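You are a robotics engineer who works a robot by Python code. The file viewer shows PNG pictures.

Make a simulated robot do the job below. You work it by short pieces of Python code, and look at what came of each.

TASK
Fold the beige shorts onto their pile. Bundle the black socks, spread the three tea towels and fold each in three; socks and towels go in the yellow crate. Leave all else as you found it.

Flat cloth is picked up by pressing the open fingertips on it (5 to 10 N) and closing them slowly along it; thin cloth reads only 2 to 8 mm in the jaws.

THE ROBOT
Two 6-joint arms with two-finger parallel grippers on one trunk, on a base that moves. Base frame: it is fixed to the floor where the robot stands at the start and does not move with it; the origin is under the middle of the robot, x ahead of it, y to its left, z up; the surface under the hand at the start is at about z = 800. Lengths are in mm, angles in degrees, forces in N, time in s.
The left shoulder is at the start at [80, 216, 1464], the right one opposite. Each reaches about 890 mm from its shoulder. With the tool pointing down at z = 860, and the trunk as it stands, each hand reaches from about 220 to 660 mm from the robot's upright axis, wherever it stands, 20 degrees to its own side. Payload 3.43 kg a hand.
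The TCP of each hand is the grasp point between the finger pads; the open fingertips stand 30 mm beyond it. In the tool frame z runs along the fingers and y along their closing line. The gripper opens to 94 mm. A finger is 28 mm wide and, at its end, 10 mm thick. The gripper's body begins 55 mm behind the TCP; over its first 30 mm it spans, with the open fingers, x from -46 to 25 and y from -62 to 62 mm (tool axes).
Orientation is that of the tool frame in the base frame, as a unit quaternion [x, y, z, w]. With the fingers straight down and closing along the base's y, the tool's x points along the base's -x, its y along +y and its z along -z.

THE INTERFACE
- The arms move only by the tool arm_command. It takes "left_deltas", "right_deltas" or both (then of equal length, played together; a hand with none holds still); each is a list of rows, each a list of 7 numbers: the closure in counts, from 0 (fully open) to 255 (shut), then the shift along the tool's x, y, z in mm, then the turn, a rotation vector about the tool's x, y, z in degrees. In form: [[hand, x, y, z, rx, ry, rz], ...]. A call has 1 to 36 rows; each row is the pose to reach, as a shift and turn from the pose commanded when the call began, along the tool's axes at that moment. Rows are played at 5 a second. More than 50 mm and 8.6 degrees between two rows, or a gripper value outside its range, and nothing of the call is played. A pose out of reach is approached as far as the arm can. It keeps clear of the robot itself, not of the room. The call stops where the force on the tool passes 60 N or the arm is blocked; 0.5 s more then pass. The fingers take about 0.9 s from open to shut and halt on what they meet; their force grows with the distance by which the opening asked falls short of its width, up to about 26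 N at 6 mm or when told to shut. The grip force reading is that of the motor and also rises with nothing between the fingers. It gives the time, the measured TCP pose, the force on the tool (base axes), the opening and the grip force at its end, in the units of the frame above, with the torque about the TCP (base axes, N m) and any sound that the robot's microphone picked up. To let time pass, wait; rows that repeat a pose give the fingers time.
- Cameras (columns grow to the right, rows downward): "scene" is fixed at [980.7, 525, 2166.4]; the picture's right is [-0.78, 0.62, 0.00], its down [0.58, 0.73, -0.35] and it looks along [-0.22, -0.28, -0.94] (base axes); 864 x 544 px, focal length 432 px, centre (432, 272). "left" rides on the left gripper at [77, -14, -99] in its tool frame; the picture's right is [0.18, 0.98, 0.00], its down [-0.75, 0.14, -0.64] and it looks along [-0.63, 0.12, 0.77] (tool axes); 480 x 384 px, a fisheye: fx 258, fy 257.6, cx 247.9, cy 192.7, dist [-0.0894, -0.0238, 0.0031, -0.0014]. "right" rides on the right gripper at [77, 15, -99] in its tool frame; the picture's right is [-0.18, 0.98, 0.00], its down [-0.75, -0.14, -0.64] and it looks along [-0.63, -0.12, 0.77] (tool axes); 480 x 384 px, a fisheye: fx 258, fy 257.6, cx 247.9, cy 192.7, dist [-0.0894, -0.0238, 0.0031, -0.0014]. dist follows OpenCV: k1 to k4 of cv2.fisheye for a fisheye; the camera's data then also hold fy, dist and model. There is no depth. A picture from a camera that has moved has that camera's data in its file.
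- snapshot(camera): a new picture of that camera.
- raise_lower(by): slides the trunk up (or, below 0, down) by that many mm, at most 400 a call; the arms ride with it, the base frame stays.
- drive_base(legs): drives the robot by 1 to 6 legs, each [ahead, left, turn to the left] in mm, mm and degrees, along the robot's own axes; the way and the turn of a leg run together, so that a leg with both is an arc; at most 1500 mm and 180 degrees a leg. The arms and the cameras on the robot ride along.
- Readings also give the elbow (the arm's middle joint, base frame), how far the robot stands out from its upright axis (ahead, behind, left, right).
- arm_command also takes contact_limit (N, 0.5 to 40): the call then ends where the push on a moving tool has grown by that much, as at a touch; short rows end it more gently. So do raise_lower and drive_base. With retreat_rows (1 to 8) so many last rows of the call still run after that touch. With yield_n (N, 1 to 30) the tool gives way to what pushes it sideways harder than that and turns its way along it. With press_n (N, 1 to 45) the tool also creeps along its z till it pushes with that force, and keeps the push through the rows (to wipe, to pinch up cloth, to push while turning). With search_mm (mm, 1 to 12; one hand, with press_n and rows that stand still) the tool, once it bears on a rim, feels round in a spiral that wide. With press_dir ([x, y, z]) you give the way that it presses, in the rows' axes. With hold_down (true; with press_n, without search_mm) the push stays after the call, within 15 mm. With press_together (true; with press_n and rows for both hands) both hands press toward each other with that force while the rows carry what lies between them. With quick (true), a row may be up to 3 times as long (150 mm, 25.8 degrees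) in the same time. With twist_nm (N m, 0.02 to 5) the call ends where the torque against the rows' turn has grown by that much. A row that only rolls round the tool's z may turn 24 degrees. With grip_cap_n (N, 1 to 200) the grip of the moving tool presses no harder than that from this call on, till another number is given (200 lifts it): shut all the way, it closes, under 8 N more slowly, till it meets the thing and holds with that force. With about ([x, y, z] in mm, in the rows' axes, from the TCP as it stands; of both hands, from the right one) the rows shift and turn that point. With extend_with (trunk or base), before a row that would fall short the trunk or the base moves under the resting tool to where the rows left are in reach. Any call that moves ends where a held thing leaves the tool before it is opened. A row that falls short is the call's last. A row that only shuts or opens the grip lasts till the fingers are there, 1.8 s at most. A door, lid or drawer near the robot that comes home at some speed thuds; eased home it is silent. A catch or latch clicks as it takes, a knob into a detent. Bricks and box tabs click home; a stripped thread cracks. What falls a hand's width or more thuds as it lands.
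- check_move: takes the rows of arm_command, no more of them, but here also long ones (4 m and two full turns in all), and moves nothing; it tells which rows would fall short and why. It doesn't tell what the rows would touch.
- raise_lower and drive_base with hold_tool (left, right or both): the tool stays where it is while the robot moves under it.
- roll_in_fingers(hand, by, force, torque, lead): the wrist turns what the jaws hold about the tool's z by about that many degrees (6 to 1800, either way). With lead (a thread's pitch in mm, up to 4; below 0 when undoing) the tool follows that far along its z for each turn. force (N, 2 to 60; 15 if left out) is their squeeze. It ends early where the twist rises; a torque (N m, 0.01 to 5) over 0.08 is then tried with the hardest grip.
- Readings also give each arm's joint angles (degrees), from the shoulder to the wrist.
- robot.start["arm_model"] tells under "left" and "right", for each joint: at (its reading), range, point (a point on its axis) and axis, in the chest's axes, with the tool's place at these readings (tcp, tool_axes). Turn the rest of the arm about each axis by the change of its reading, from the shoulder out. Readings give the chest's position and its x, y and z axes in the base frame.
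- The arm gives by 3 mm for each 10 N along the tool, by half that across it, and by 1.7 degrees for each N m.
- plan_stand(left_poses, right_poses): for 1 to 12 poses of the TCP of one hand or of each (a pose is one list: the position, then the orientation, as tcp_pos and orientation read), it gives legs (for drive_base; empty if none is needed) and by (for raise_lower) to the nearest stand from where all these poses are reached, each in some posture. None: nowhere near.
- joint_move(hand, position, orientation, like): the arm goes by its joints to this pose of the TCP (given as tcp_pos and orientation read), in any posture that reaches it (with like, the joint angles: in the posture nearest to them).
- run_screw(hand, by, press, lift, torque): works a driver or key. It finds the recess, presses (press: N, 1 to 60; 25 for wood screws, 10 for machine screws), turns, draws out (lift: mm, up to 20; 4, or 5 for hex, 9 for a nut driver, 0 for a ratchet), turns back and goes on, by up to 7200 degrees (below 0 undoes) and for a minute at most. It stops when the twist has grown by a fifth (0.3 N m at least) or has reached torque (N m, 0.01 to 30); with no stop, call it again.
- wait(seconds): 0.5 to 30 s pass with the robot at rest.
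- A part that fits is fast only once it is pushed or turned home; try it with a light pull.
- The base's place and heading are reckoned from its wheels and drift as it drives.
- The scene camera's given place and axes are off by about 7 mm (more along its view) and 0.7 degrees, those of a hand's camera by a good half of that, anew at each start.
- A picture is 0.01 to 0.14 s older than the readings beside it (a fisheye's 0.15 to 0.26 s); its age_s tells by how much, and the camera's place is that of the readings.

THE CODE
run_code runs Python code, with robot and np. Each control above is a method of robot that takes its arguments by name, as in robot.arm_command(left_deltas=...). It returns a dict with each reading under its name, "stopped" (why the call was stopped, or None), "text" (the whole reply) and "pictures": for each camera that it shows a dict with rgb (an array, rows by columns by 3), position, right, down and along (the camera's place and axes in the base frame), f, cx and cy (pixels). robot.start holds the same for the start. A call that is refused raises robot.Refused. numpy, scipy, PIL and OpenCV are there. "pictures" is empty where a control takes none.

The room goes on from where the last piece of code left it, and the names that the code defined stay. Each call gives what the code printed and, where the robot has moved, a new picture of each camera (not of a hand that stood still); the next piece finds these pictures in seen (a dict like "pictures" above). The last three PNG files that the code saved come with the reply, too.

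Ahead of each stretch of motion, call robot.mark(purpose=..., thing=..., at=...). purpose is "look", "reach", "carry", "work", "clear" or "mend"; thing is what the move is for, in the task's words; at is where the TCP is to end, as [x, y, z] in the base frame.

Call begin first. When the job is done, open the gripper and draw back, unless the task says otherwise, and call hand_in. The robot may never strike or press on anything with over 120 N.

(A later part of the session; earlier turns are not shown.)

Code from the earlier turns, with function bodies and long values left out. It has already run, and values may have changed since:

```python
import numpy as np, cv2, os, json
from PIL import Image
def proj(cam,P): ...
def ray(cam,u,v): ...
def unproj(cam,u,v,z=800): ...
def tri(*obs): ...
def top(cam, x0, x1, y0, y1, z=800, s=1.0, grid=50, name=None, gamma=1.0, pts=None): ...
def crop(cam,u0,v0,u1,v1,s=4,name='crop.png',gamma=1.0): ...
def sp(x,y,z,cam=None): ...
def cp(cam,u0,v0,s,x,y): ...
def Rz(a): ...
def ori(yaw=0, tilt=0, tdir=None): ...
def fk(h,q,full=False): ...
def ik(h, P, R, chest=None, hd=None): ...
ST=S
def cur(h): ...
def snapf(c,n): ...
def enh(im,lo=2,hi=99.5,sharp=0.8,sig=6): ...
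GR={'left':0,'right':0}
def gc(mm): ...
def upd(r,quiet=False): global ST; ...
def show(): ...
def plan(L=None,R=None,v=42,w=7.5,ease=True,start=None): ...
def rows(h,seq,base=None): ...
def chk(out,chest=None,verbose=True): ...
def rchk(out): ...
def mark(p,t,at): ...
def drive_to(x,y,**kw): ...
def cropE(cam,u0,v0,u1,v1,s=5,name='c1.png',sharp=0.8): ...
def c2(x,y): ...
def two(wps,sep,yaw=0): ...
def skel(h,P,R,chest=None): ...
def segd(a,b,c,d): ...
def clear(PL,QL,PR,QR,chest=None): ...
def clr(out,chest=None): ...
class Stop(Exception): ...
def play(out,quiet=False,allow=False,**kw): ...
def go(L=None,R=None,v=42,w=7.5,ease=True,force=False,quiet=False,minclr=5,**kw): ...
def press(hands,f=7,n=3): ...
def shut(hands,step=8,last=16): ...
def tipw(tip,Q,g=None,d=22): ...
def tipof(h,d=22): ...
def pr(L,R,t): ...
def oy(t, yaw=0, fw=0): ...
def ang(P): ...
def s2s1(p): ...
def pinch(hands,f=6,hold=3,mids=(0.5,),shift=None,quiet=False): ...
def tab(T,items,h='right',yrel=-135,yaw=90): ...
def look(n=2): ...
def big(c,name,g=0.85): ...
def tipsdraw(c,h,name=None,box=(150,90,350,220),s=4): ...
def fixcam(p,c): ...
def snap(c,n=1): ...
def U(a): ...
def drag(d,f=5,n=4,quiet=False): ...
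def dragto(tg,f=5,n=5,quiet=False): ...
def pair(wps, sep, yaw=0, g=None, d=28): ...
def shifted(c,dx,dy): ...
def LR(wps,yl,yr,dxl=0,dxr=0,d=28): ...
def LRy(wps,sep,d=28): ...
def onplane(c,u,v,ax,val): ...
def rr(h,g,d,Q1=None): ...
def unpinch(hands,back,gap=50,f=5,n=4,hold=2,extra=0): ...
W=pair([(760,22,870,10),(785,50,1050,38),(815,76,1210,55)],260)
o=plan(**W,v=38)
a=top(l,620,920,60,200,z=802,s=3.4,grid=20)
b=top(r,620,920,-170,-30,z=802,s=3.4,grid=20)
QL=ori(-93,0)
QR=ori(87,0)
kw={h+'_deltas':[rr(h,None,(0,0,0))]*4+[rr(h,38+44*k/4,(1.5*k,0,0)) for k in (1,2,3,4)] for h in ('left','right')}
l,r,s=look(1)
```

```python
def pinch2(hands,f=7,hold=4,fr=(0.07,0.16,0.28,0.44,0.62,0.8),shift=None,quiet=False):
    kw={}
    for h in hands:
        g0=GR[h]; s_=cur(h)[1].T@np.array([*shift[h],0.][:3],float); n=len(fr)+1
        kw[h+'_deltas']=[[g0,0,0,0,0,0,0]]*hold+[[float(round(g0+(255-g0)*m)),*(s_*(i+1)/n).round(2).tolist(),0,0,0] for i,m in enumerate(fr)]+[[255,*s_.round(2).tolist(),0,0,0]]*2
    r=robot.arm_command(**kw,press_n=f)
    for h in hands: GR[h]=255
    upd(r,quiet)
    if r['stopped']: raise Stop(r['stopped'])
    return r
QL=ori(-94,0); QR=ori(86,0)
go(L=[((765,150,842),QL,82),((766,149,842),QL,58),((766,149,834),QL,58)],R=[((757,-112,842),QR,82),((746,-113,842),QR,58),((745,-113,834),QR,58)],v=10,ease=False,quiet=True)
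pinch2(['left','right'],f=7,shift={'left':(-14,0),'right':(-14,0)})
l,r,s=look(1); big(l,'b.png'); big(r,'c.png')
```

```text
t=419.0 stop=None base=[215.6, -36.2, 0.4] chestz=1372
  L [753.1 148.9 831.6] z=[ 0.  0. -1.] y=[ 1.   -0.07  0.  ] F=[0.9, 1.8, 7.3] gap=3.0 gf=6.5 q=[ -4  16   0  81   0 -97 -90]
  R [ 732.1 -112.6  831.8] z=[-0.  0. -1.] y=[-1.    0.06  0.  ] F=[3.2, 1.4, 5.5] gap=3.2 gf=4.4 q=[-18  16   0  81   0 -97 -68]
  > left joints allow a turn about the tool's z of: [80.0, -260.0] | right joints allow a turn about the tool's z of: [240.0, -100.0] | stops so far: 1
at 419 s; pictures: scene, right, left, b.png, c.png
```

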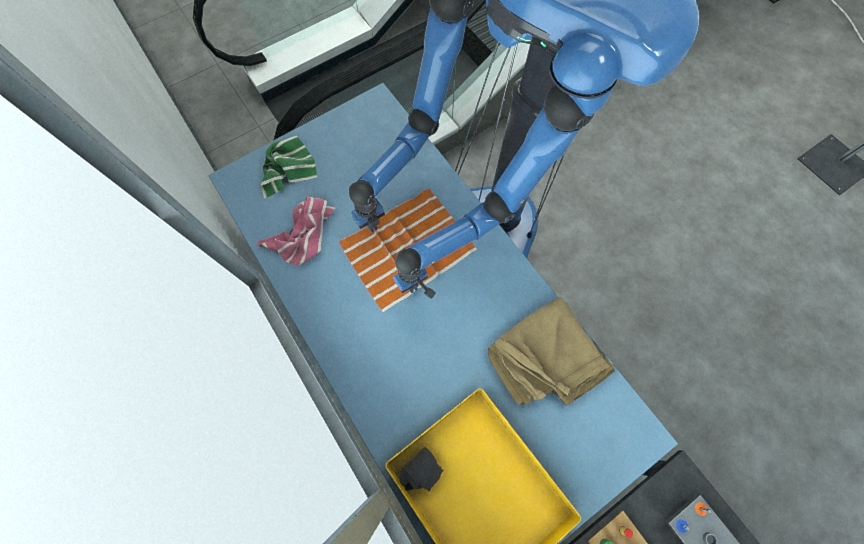

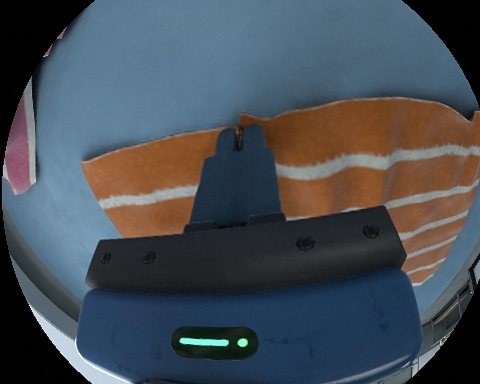

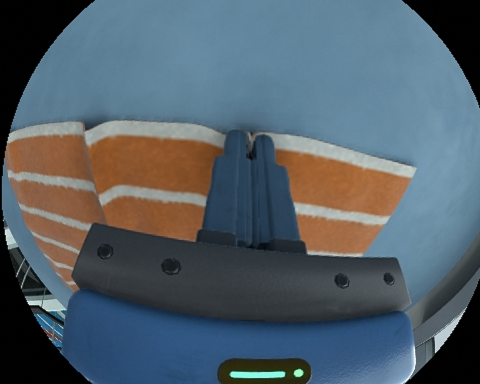

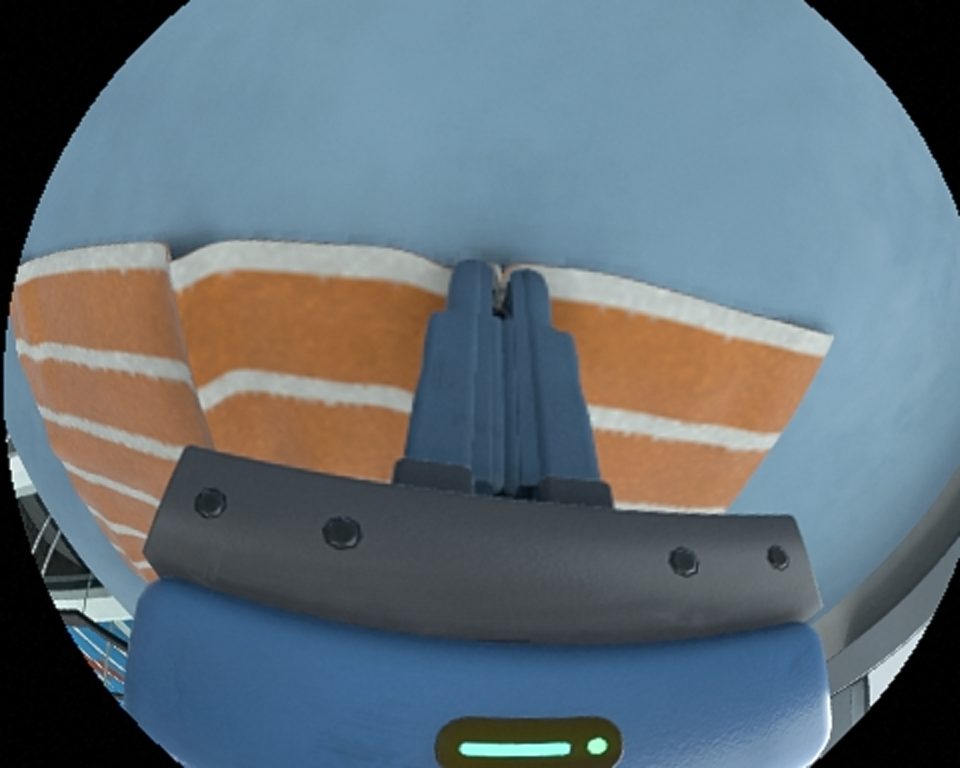

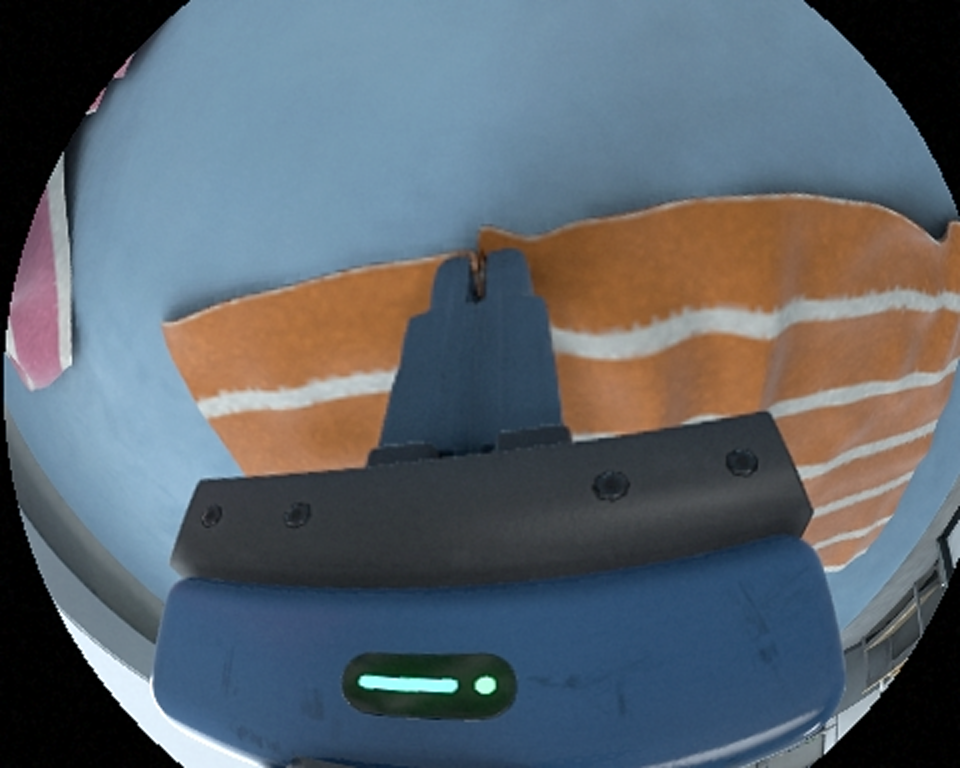

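```python
def cw(x,y,z,t,yaw=0,sep=261): 
    d=pair([(x,y,z,t)],sep,yaw); return d['L'][0],d['R'][0]
def seqs(*ws): return dict(L=[w[0] for w in ws],R=[w[1] for w in ws])
W=seqs(cw(742,19,850,6,-4),cw(755,32,940,22,-2),cw(785,55,1070,40),cw(815,76,1210,55))
o=plan(**W,v=[22,36,38,38]); print(len(o['right']),chk(o),clr(o))
mark('carry','orange tea towel',(840,845,1225))
go(**W,v=[22,36,38,38])
l,r,s=look(1); big(l,'b.png'); big(r,'c.png'); cropE(s,290,190,450,340,6,'a.png')
```

```text
14 True ((161, 'fore', 'fore'), 2)
t=422.9 stop=None base=[215.6, -36.1, 0.4] chestz=1372
  L [ 793.2  206.2 1221.7] z=[ 0.82  0.01 -0.58] y=[ 0.58 -0.    0.82] F=[1.7, -0.8, -2.3] gap=2.9 gf=6.5 q=[   4   24    0  135    4 -105  -92]
  R [ 793.4  -54.3 1222.5] z=[ 0.82 -0.01 -0.57] y=[-0.57 -0.   -0.82] F=[3.2, 0.2, -1.1] gap=3.0 gf=4.2 q=[ -31   29    0  125  -26 -102  -76]
  > left joints allow a turn about the tool's z of: [80.0, -260.0] | right joints allow a turn about the tool's z of: [240.0, -90.0] | stops so far: 1
at 423 s; pictures: scene, right, left, b.png, c.png, a.png
```

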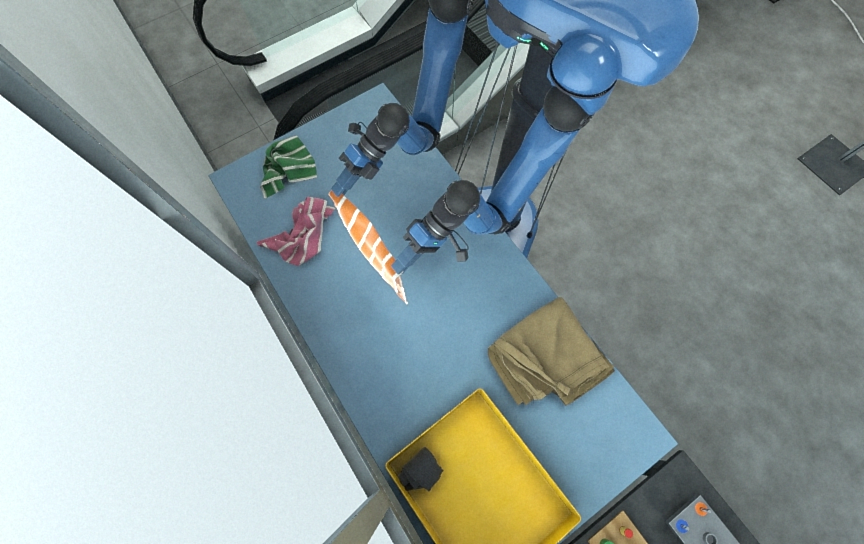

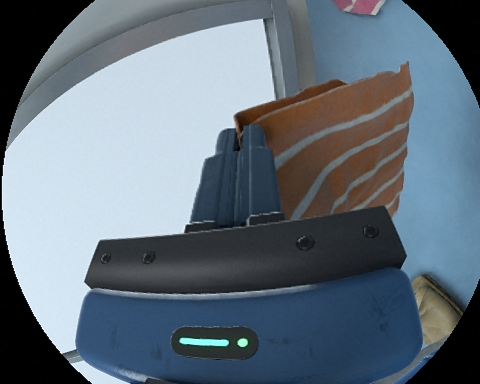

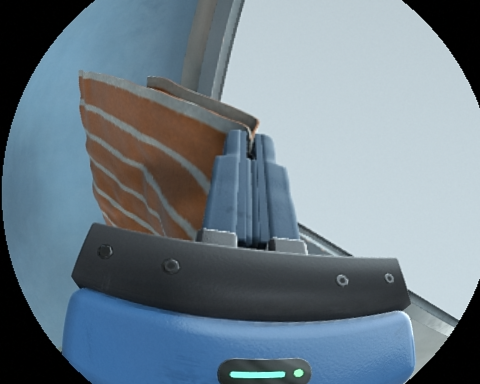

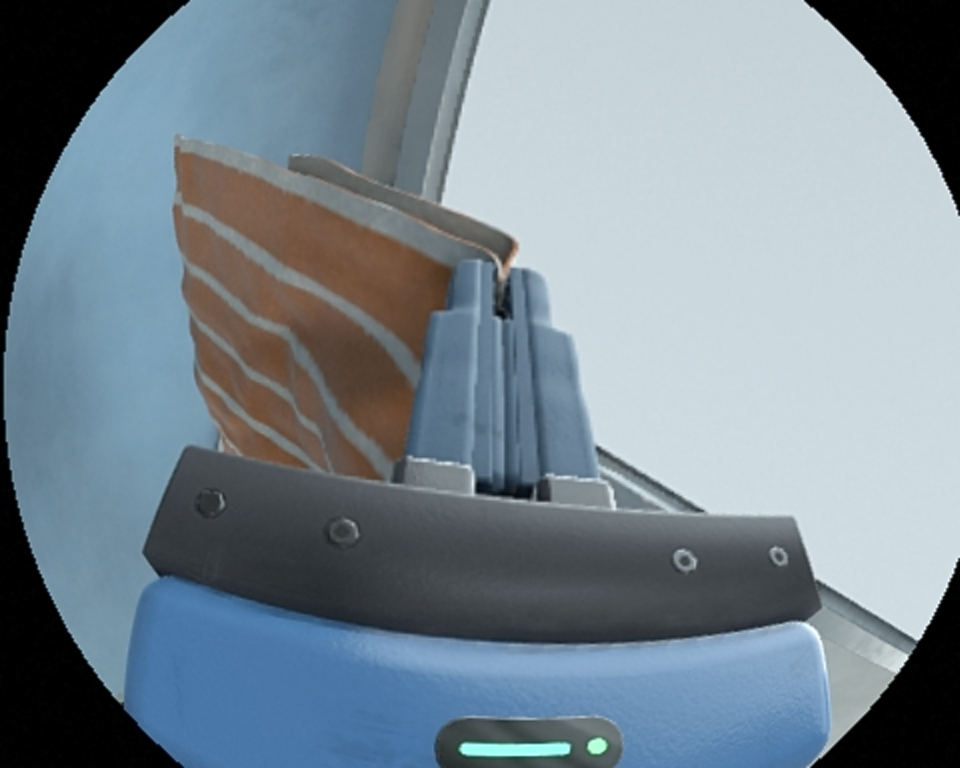

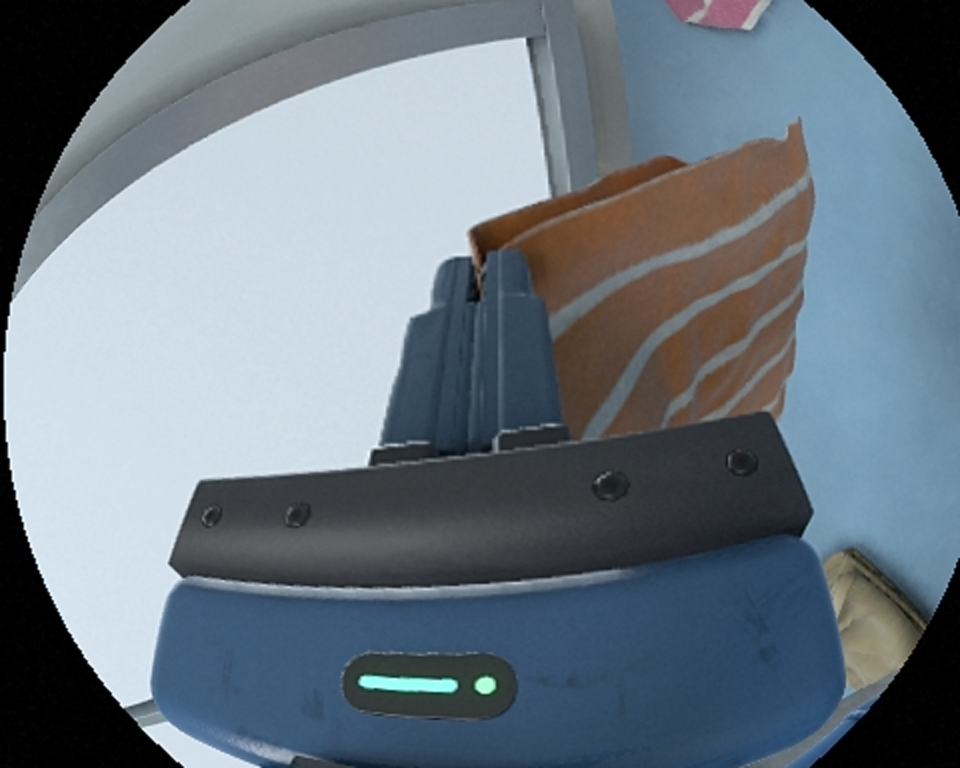

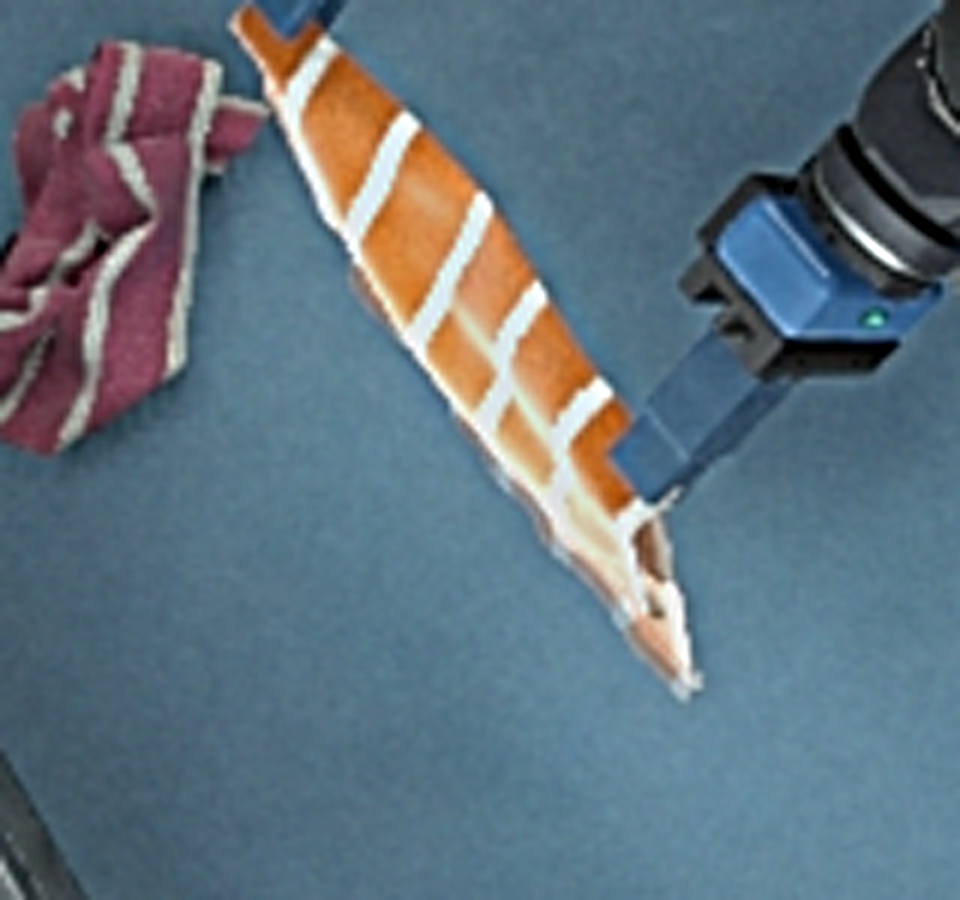

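```python
drive_to(250,612)
robot.wait(seconds=0.5)
l,r,s=look(2); big(l,'b.png'); big(r,'c.png')
a=top(l,700,1200,450,1000,z=885,s=1.2); b=top(r,700,1200,450,1000,z=885,s=1.2)
Image.fromarray(np.hstack([a,b])).save('a.png')
```

```text
t=428.7 stop=None base=[251.3, 598.1, 0.9] chestz=1372
  L [ 824.3  845.4 1221.8] z=[ 0.82  0.01 -0.58] y=[0.58 0.   0.82] F=[1.6, 0.7, -2.4] gap=2.9 gf=7.2 q=[   4   24    0  135    4 -105  -92]
  R [ 826.8  584.5 1222.2] z=[ 0.82  0.01 -0.57] y=[-0.57 -0.   -0.82] F=[1.4, 0.2, 0.6] gap=3.0 gf=3.5 q=[ -31   29    0  125  -26 -102  -76]
  > stops so far: 1
at 429 s; pictures: scene, right, left, b.png, c.png, a.png
```

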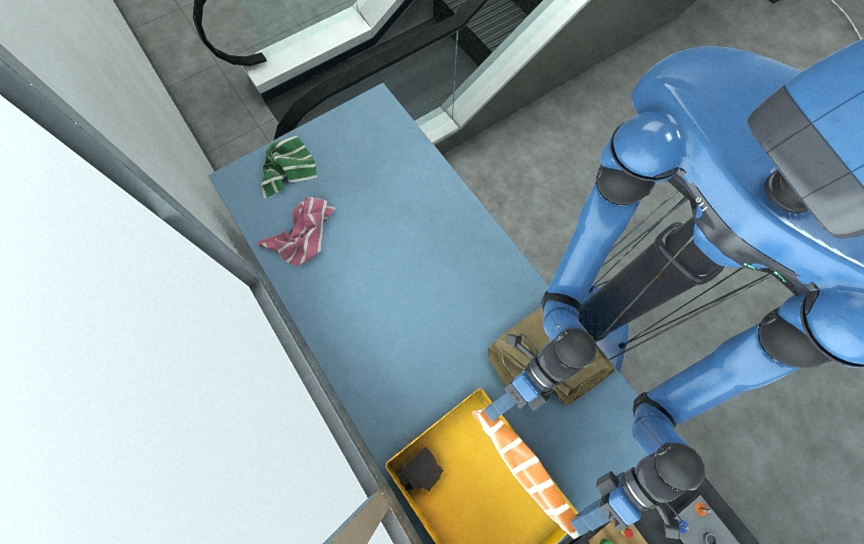

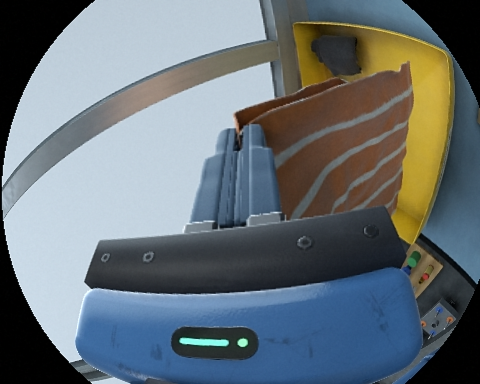

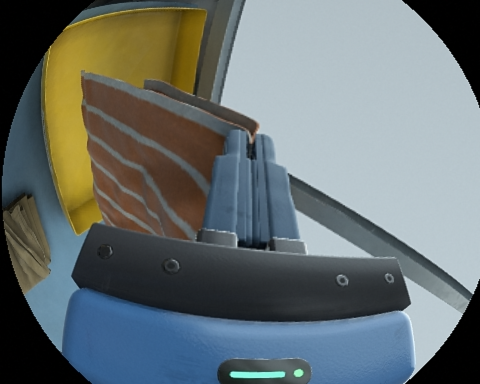

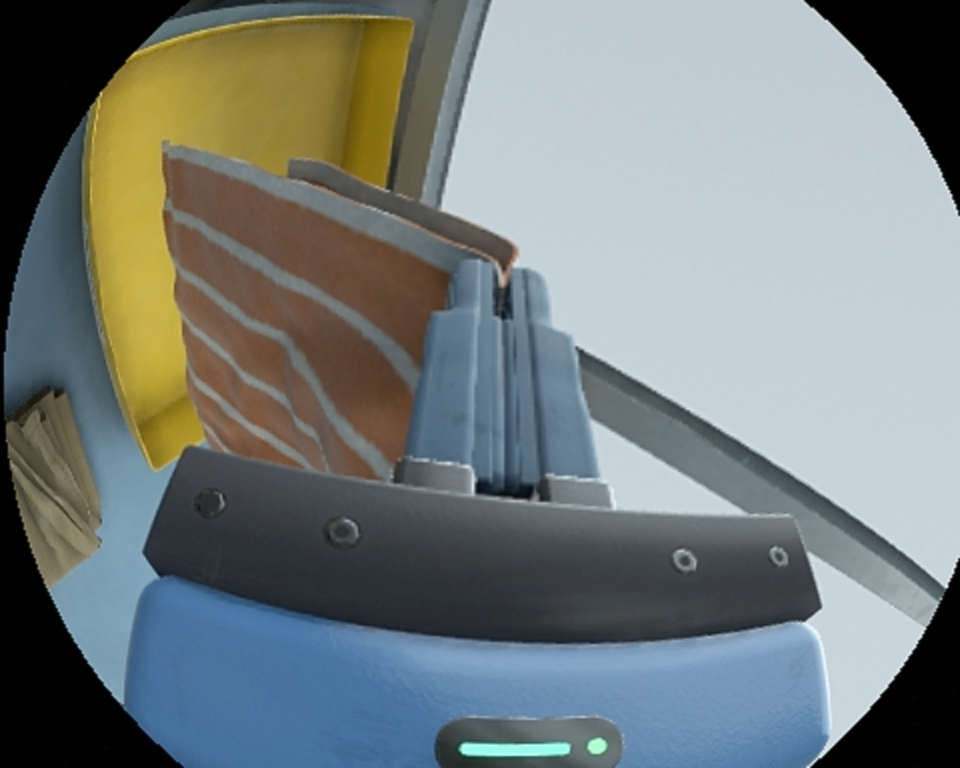

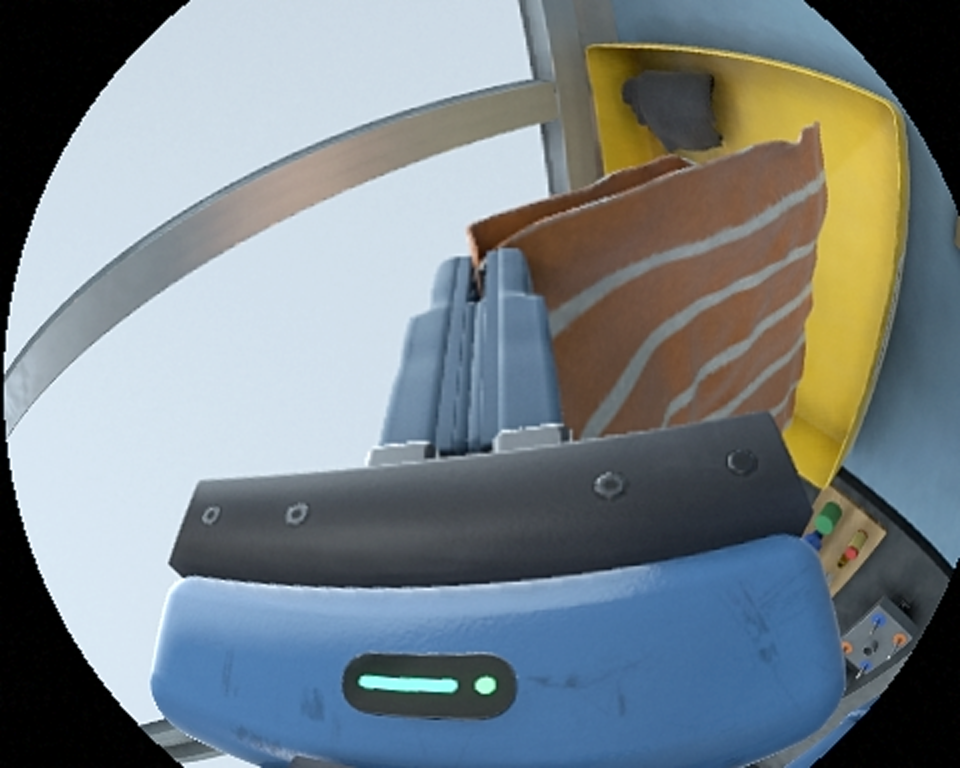

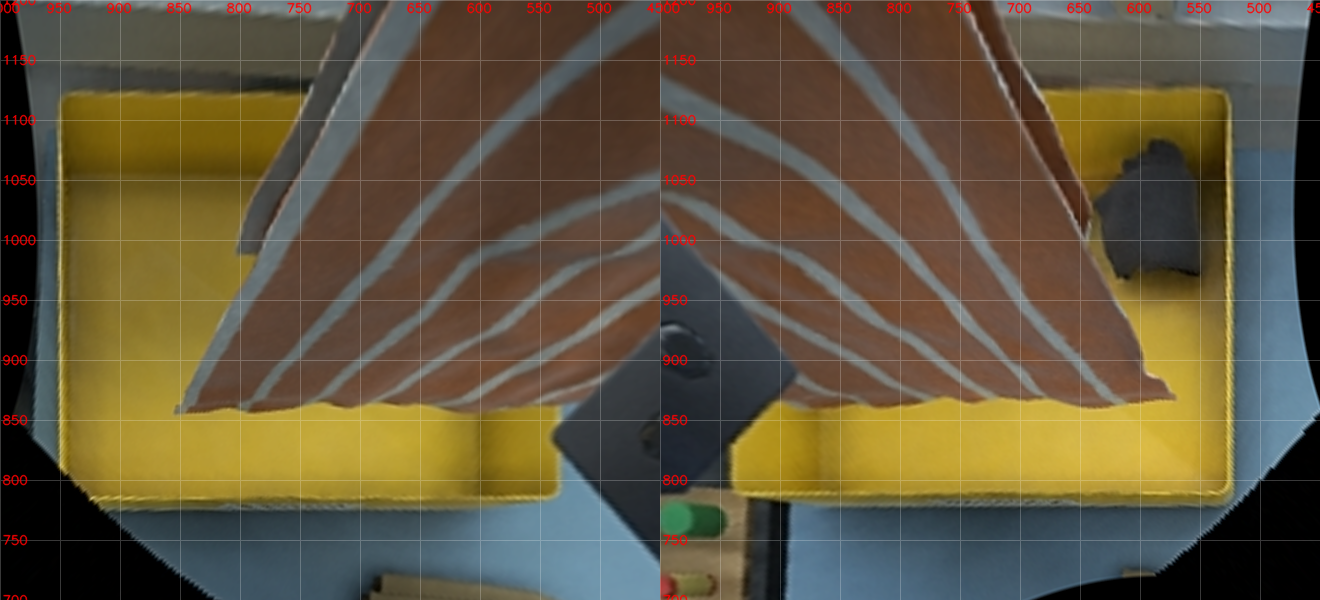

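```python
yc=736; xe=837
W=seqs(cw(xe-7,yc,1130,48),cw(xe-3,yc,1104,45),cw(xe+35,yc,1084,43),cw(xe+100,yc,1020,37),cw(xe+157,yc,947,29))
o=plan(**W,v=28); print(len(o['right']),chk(o),clr(o),ik('right',*W['R'][-1][:2]),ik('left',*W['L'][1][:2]))
W3=seqs(cw(xe+144,yc,938,27),cw(xe+110,yc,906,22),cw(xe+65,yc,862,15),cw(xe+22,yc,825,9))
print([ik('right',*w[:2])['D'] for w in W3['R']])
mark('work','orange tea towel',W['L'][-1][0])
go(**W,v=28)
l,r,s=look(1); big(l,'b.png'); big(r,'c.png')
a=top(l,770,1070,650,950,z=806,s=2.2,grid=20); b=top(r,770,1070,520,820,z=806,s=2.2,grid=20)
Image.fromarray(np.hstack([a,b])).save('a.png')
```

```text
14 True ((159, 'fore', 'fore'), 0) {'q1': -21, 'q2': 42, 'q4': 59, 'roll': 11, 'pitch': -74, 'spin': 67, 'D': 629, 'ok': True} {'q1': 8, 'q2': 15, 'q4': 130, 'roll': 6, 'pitch': -100, 'spin': -95, 'D': 359, 'ok': True}
[626, 622, 622, 622]
t=433.1 stop=None base=[249.8, 601.0, 1.2] chestz=1372
  L [980.6 867.5 970.2] z=[ 0.48  0.   -0.88] y=[ 0.88 -0.    0.48] F=[-0.6, -0.3, -2.8] gap=2.8 gf=5.7 q=[  4  35   0  71   3 -77 -95]
  R [980.8 607.1 971.4] z=[ 0.48 -0.   -0.88] y=[-0.88  0.   -0.48] F=[1.2, -0.4, -0.4] gap=2.9 gf=3.7 q=[-21  42   0  59 -11 -74 -67]
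  > left joints allow a turn about the tool's z of: [70.0, -260.0] | right joints allow a turn about the tool's z of: [240.0, -100.0] | stops so far: 1
at 433 s; pictures: scene, right, left, b.png, c.png, a.png
```

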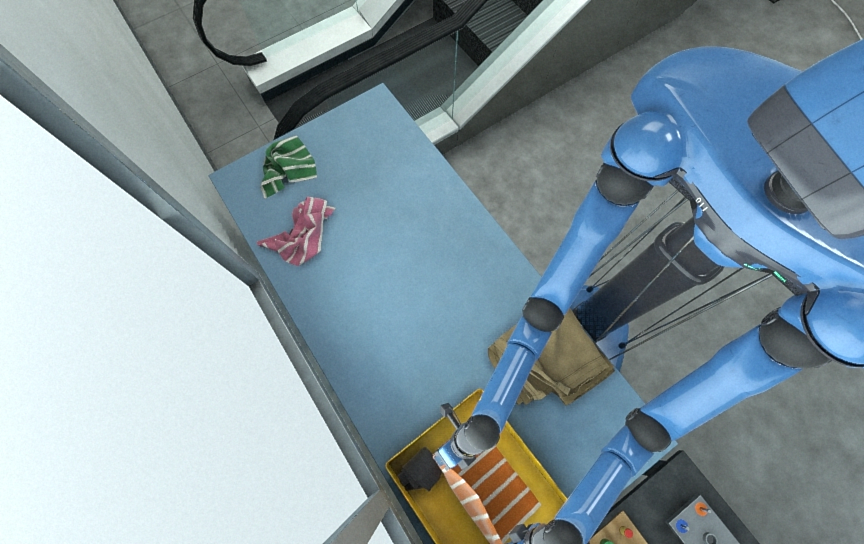

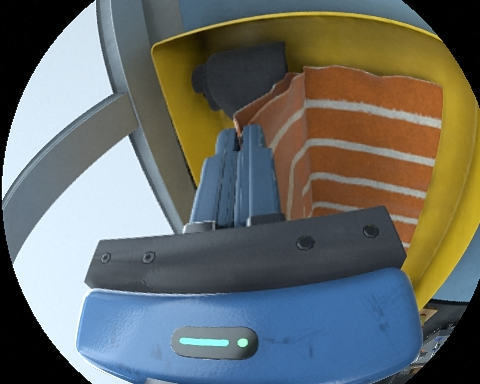

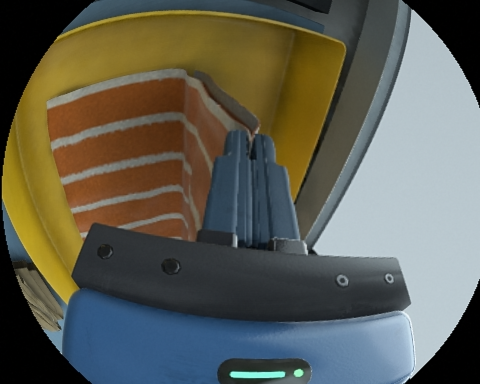

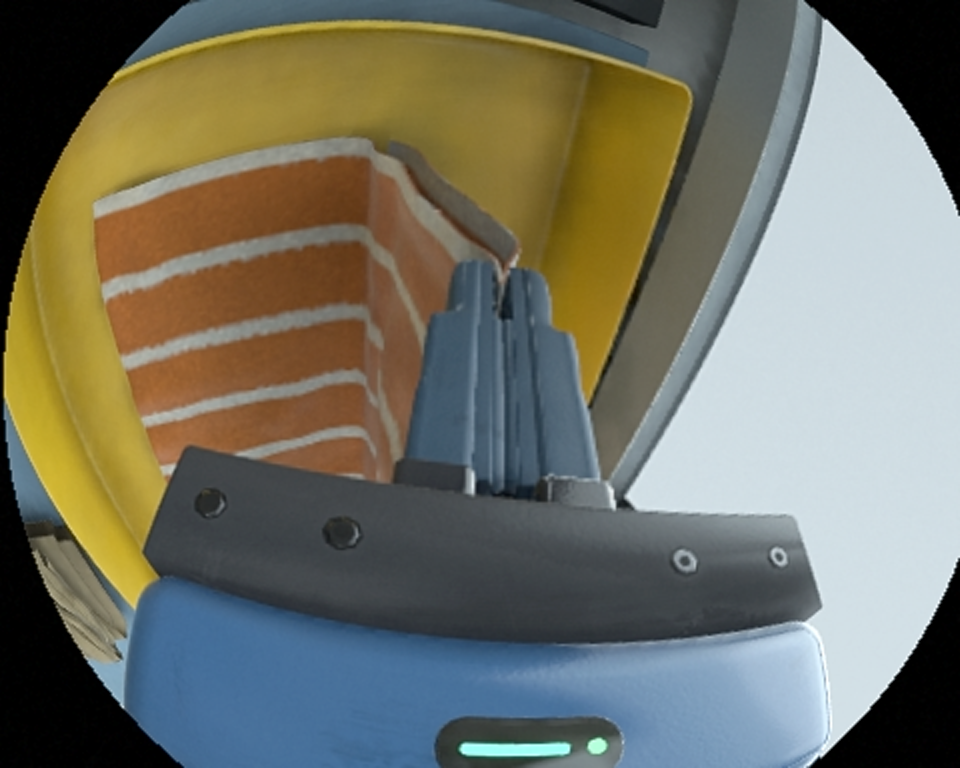

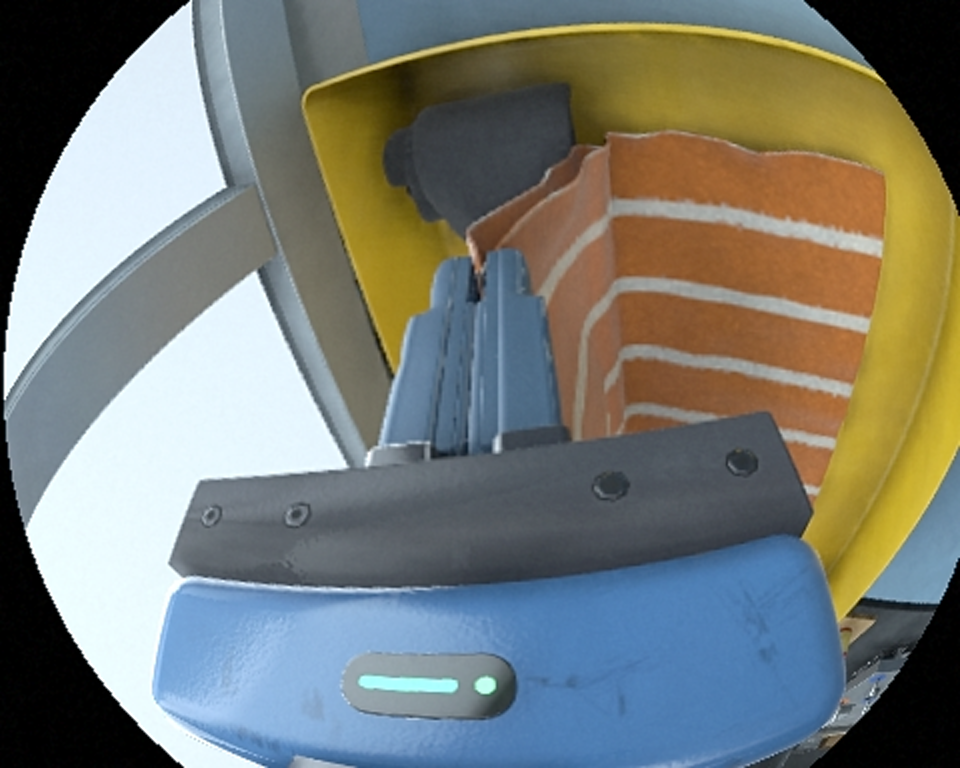

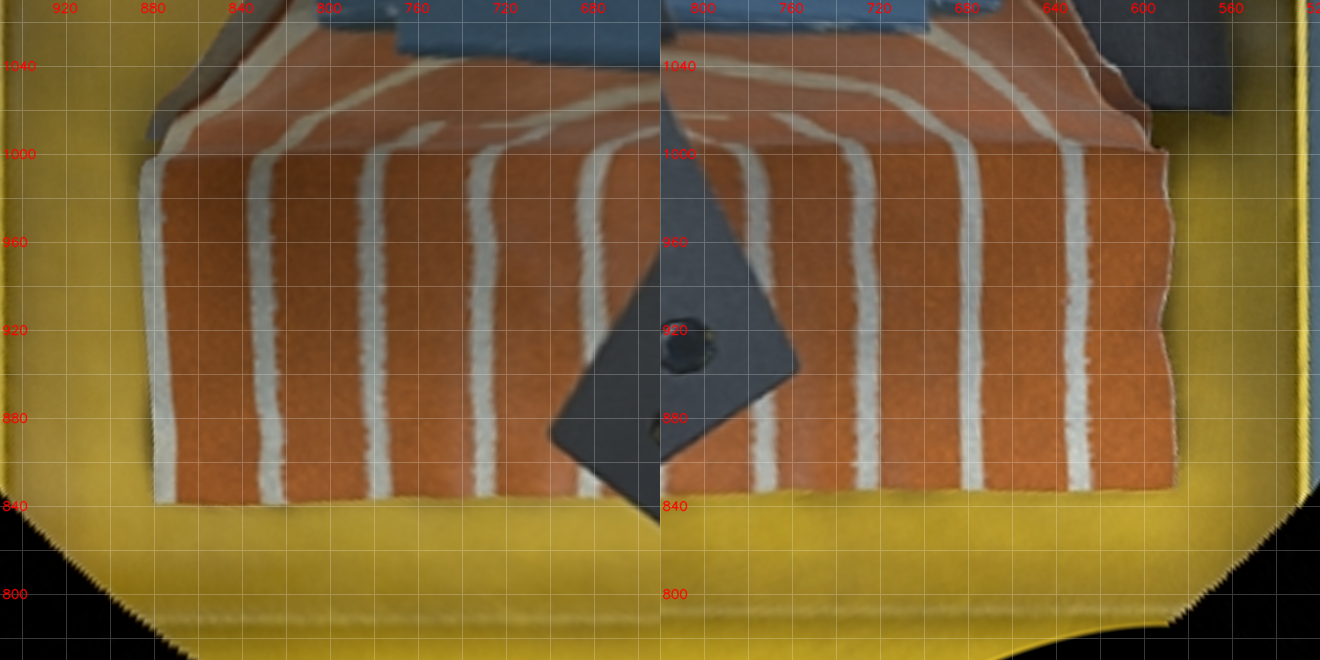

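```python
xe=842
W3=seqs(cw(xe+138,yc,938,27),cw(xe+106,yc,906,22),cw(xe+63,yc,862,15),cw(xe+22,yc,826,9))
mark('work','orange tea towel',W3['L'][-1][0])
go(**W3,v=[22,22,22,18])
l,r,s=look(1); big(l,'b.png'); big(r,'c.png')
a=top(l,770,1070,650,950,z=808,s=2.2,grid=20); b=top(r,770,1070,520,820,z=808,s=2.2,grid=20)
Image.fromarray(np.hstack([a,b])).save('a.png')
```

```text
t=436.0 stop=None base=[249.8, 601.0, 1.2] chestz=1372
  L [859.7 865.9 853.9] z=[ 0.16 -0.   -0.99] y=[ 0.99 -0.    0.16] F=[0.1, 0.4, 0.3] gap=2.8 gf=6.6 q=[  5  24   0  73   1 -88 -96]
  R [859.4 605.3 853.3] z=[ 0.16 -0.   -0.99] y=[-0.99  0.   -0.16] F=[2.3, -0.4, 2.0] gap=2.9 gf=4.2 q=[-23  31   0  61  -4 -84 -66]
  > left joints allow a turn about the tool's z of: [70.0, -260.0] | right joints allow a turn about the tool's z of: [230.0, -100.0] | stops so far: 1
at 436 s; pictures: scene, right, left, b.png, c.png, a.png
```

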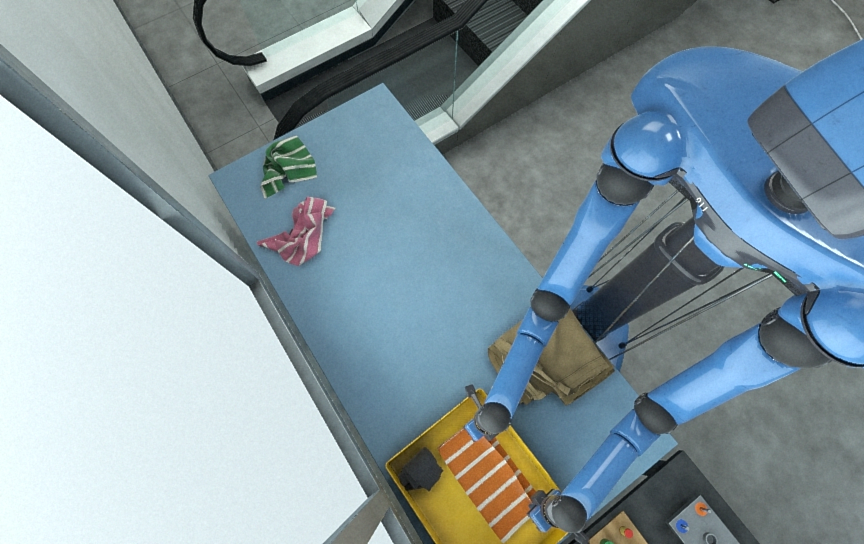

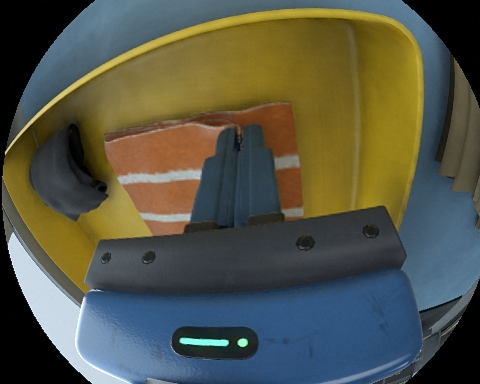

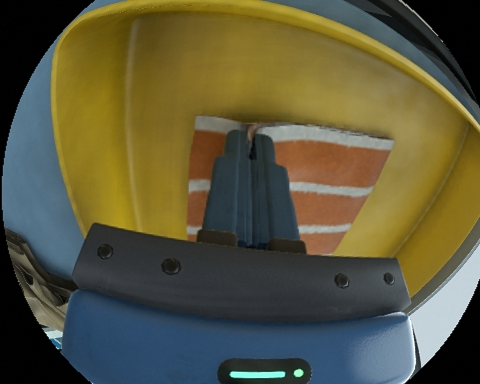

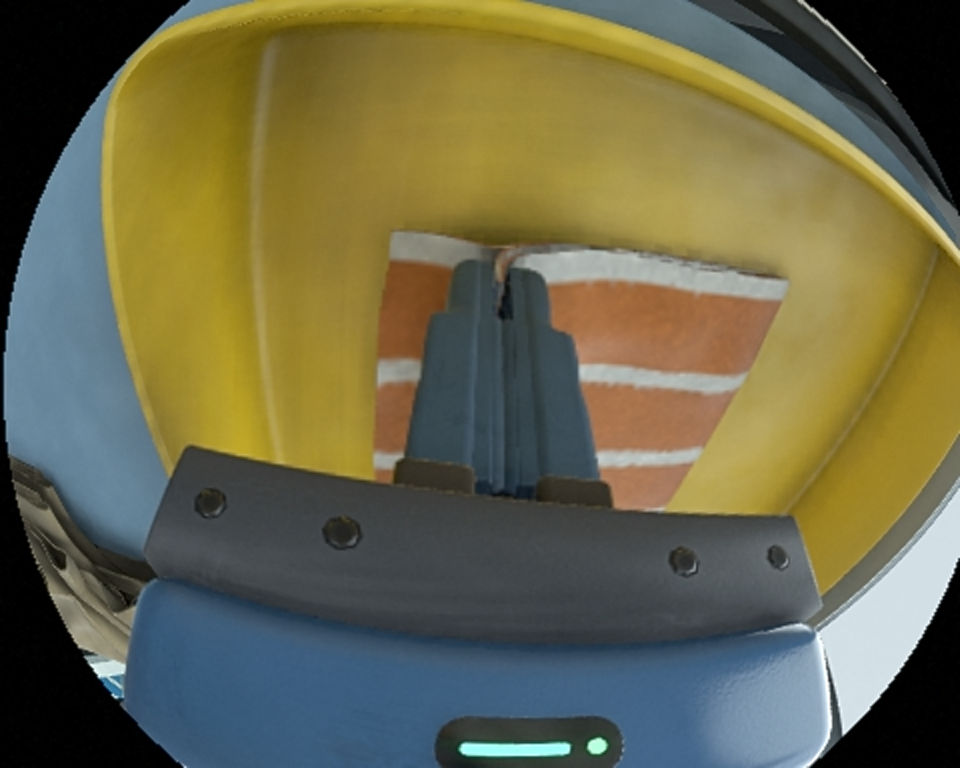

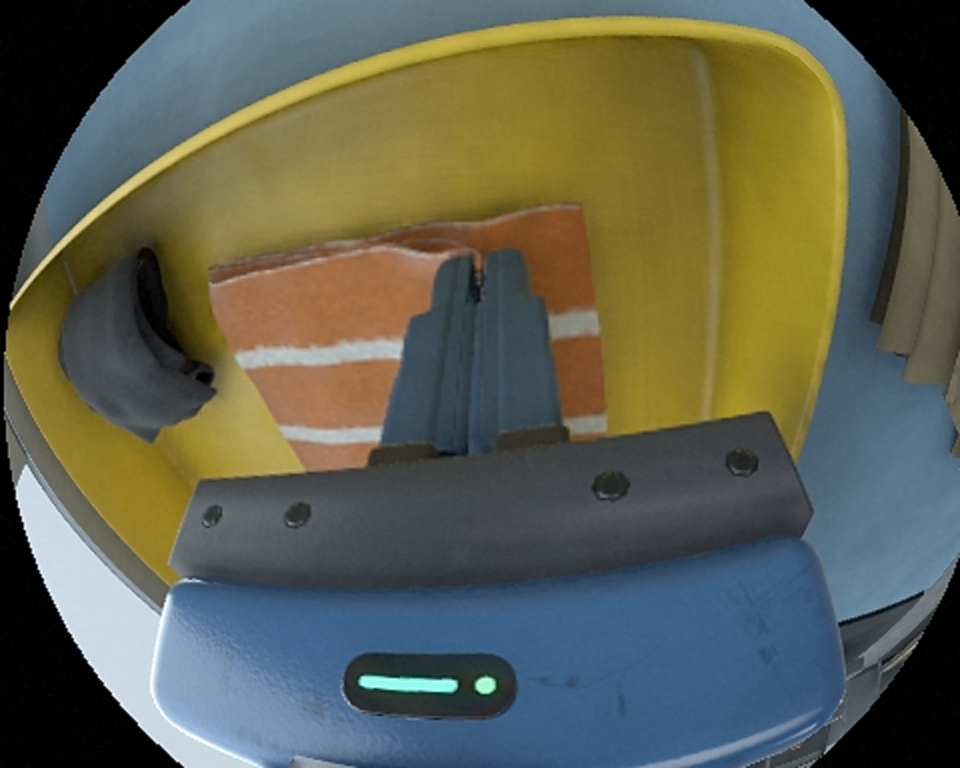

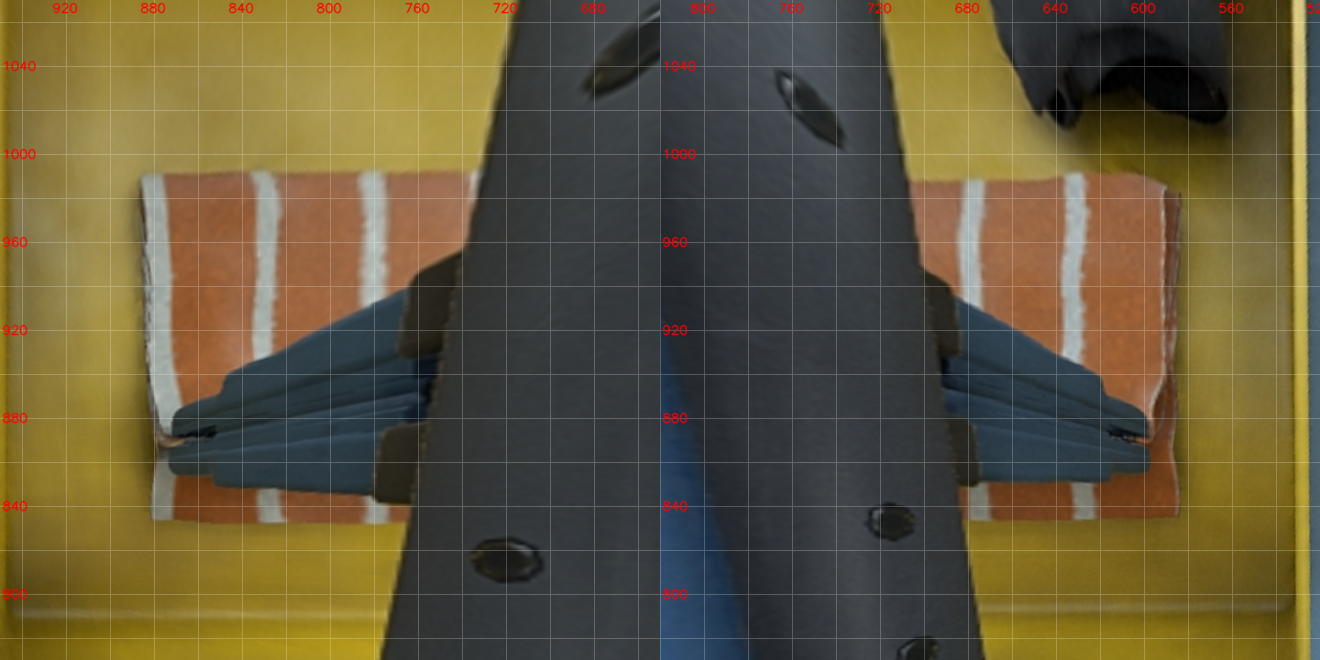

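```python
W=pair([(856,yc,826,8,None,18),(846,yc,828,7,None,32),(838,yc,842,6,None,36),(836,yc,900,12,None,44),(835,yc,965,24,None,52)],261)
mark('clear','orange tea towel',W['L'][-1][0])
go(**W,v=[10,10,14,34,36],ease=False)
l,r,s=look(); big(l,'b.png'); big(r,'c.png')
a=top(l,770,1070,650,950,z=808,s=2.2,grid=20); b=top(r,770,1070,520,820,z=808,s=2.2,grid=20)
Image.fromarray(np.hstack([a,b])).save('a.png')
```

```text
t=438.6 stop=None base=[249.7, 601.0, 1.2] chestz=1372
  L [823.6 866.6 991.2] z=[ 0.41 -0.   -0.91] y=[0.91 0.   0.41] F=[0.8, 0.7, -1.9] gap=51.7 gf=0.2 q=[   6   15    0  109    3 -100  -96]
  R [823.4 604.1 990.6] z=[ 0.41  0.   -0.91] y=[-0.91 -0.   -0.41] F=[-0.3, 0.1, 0.2] gap=52.4 gf=0.0 q=[-28  21   0  99 -11 -99 -65]
  > left joints allow a turn about the tool's z of: [70.0, -260.0] | right joints allow a turn about the tool's z of: [230.0, -100.0] | stops so far: 1
at 439 s; pictures: scene, right, left, b.png, c.png, a.png
```

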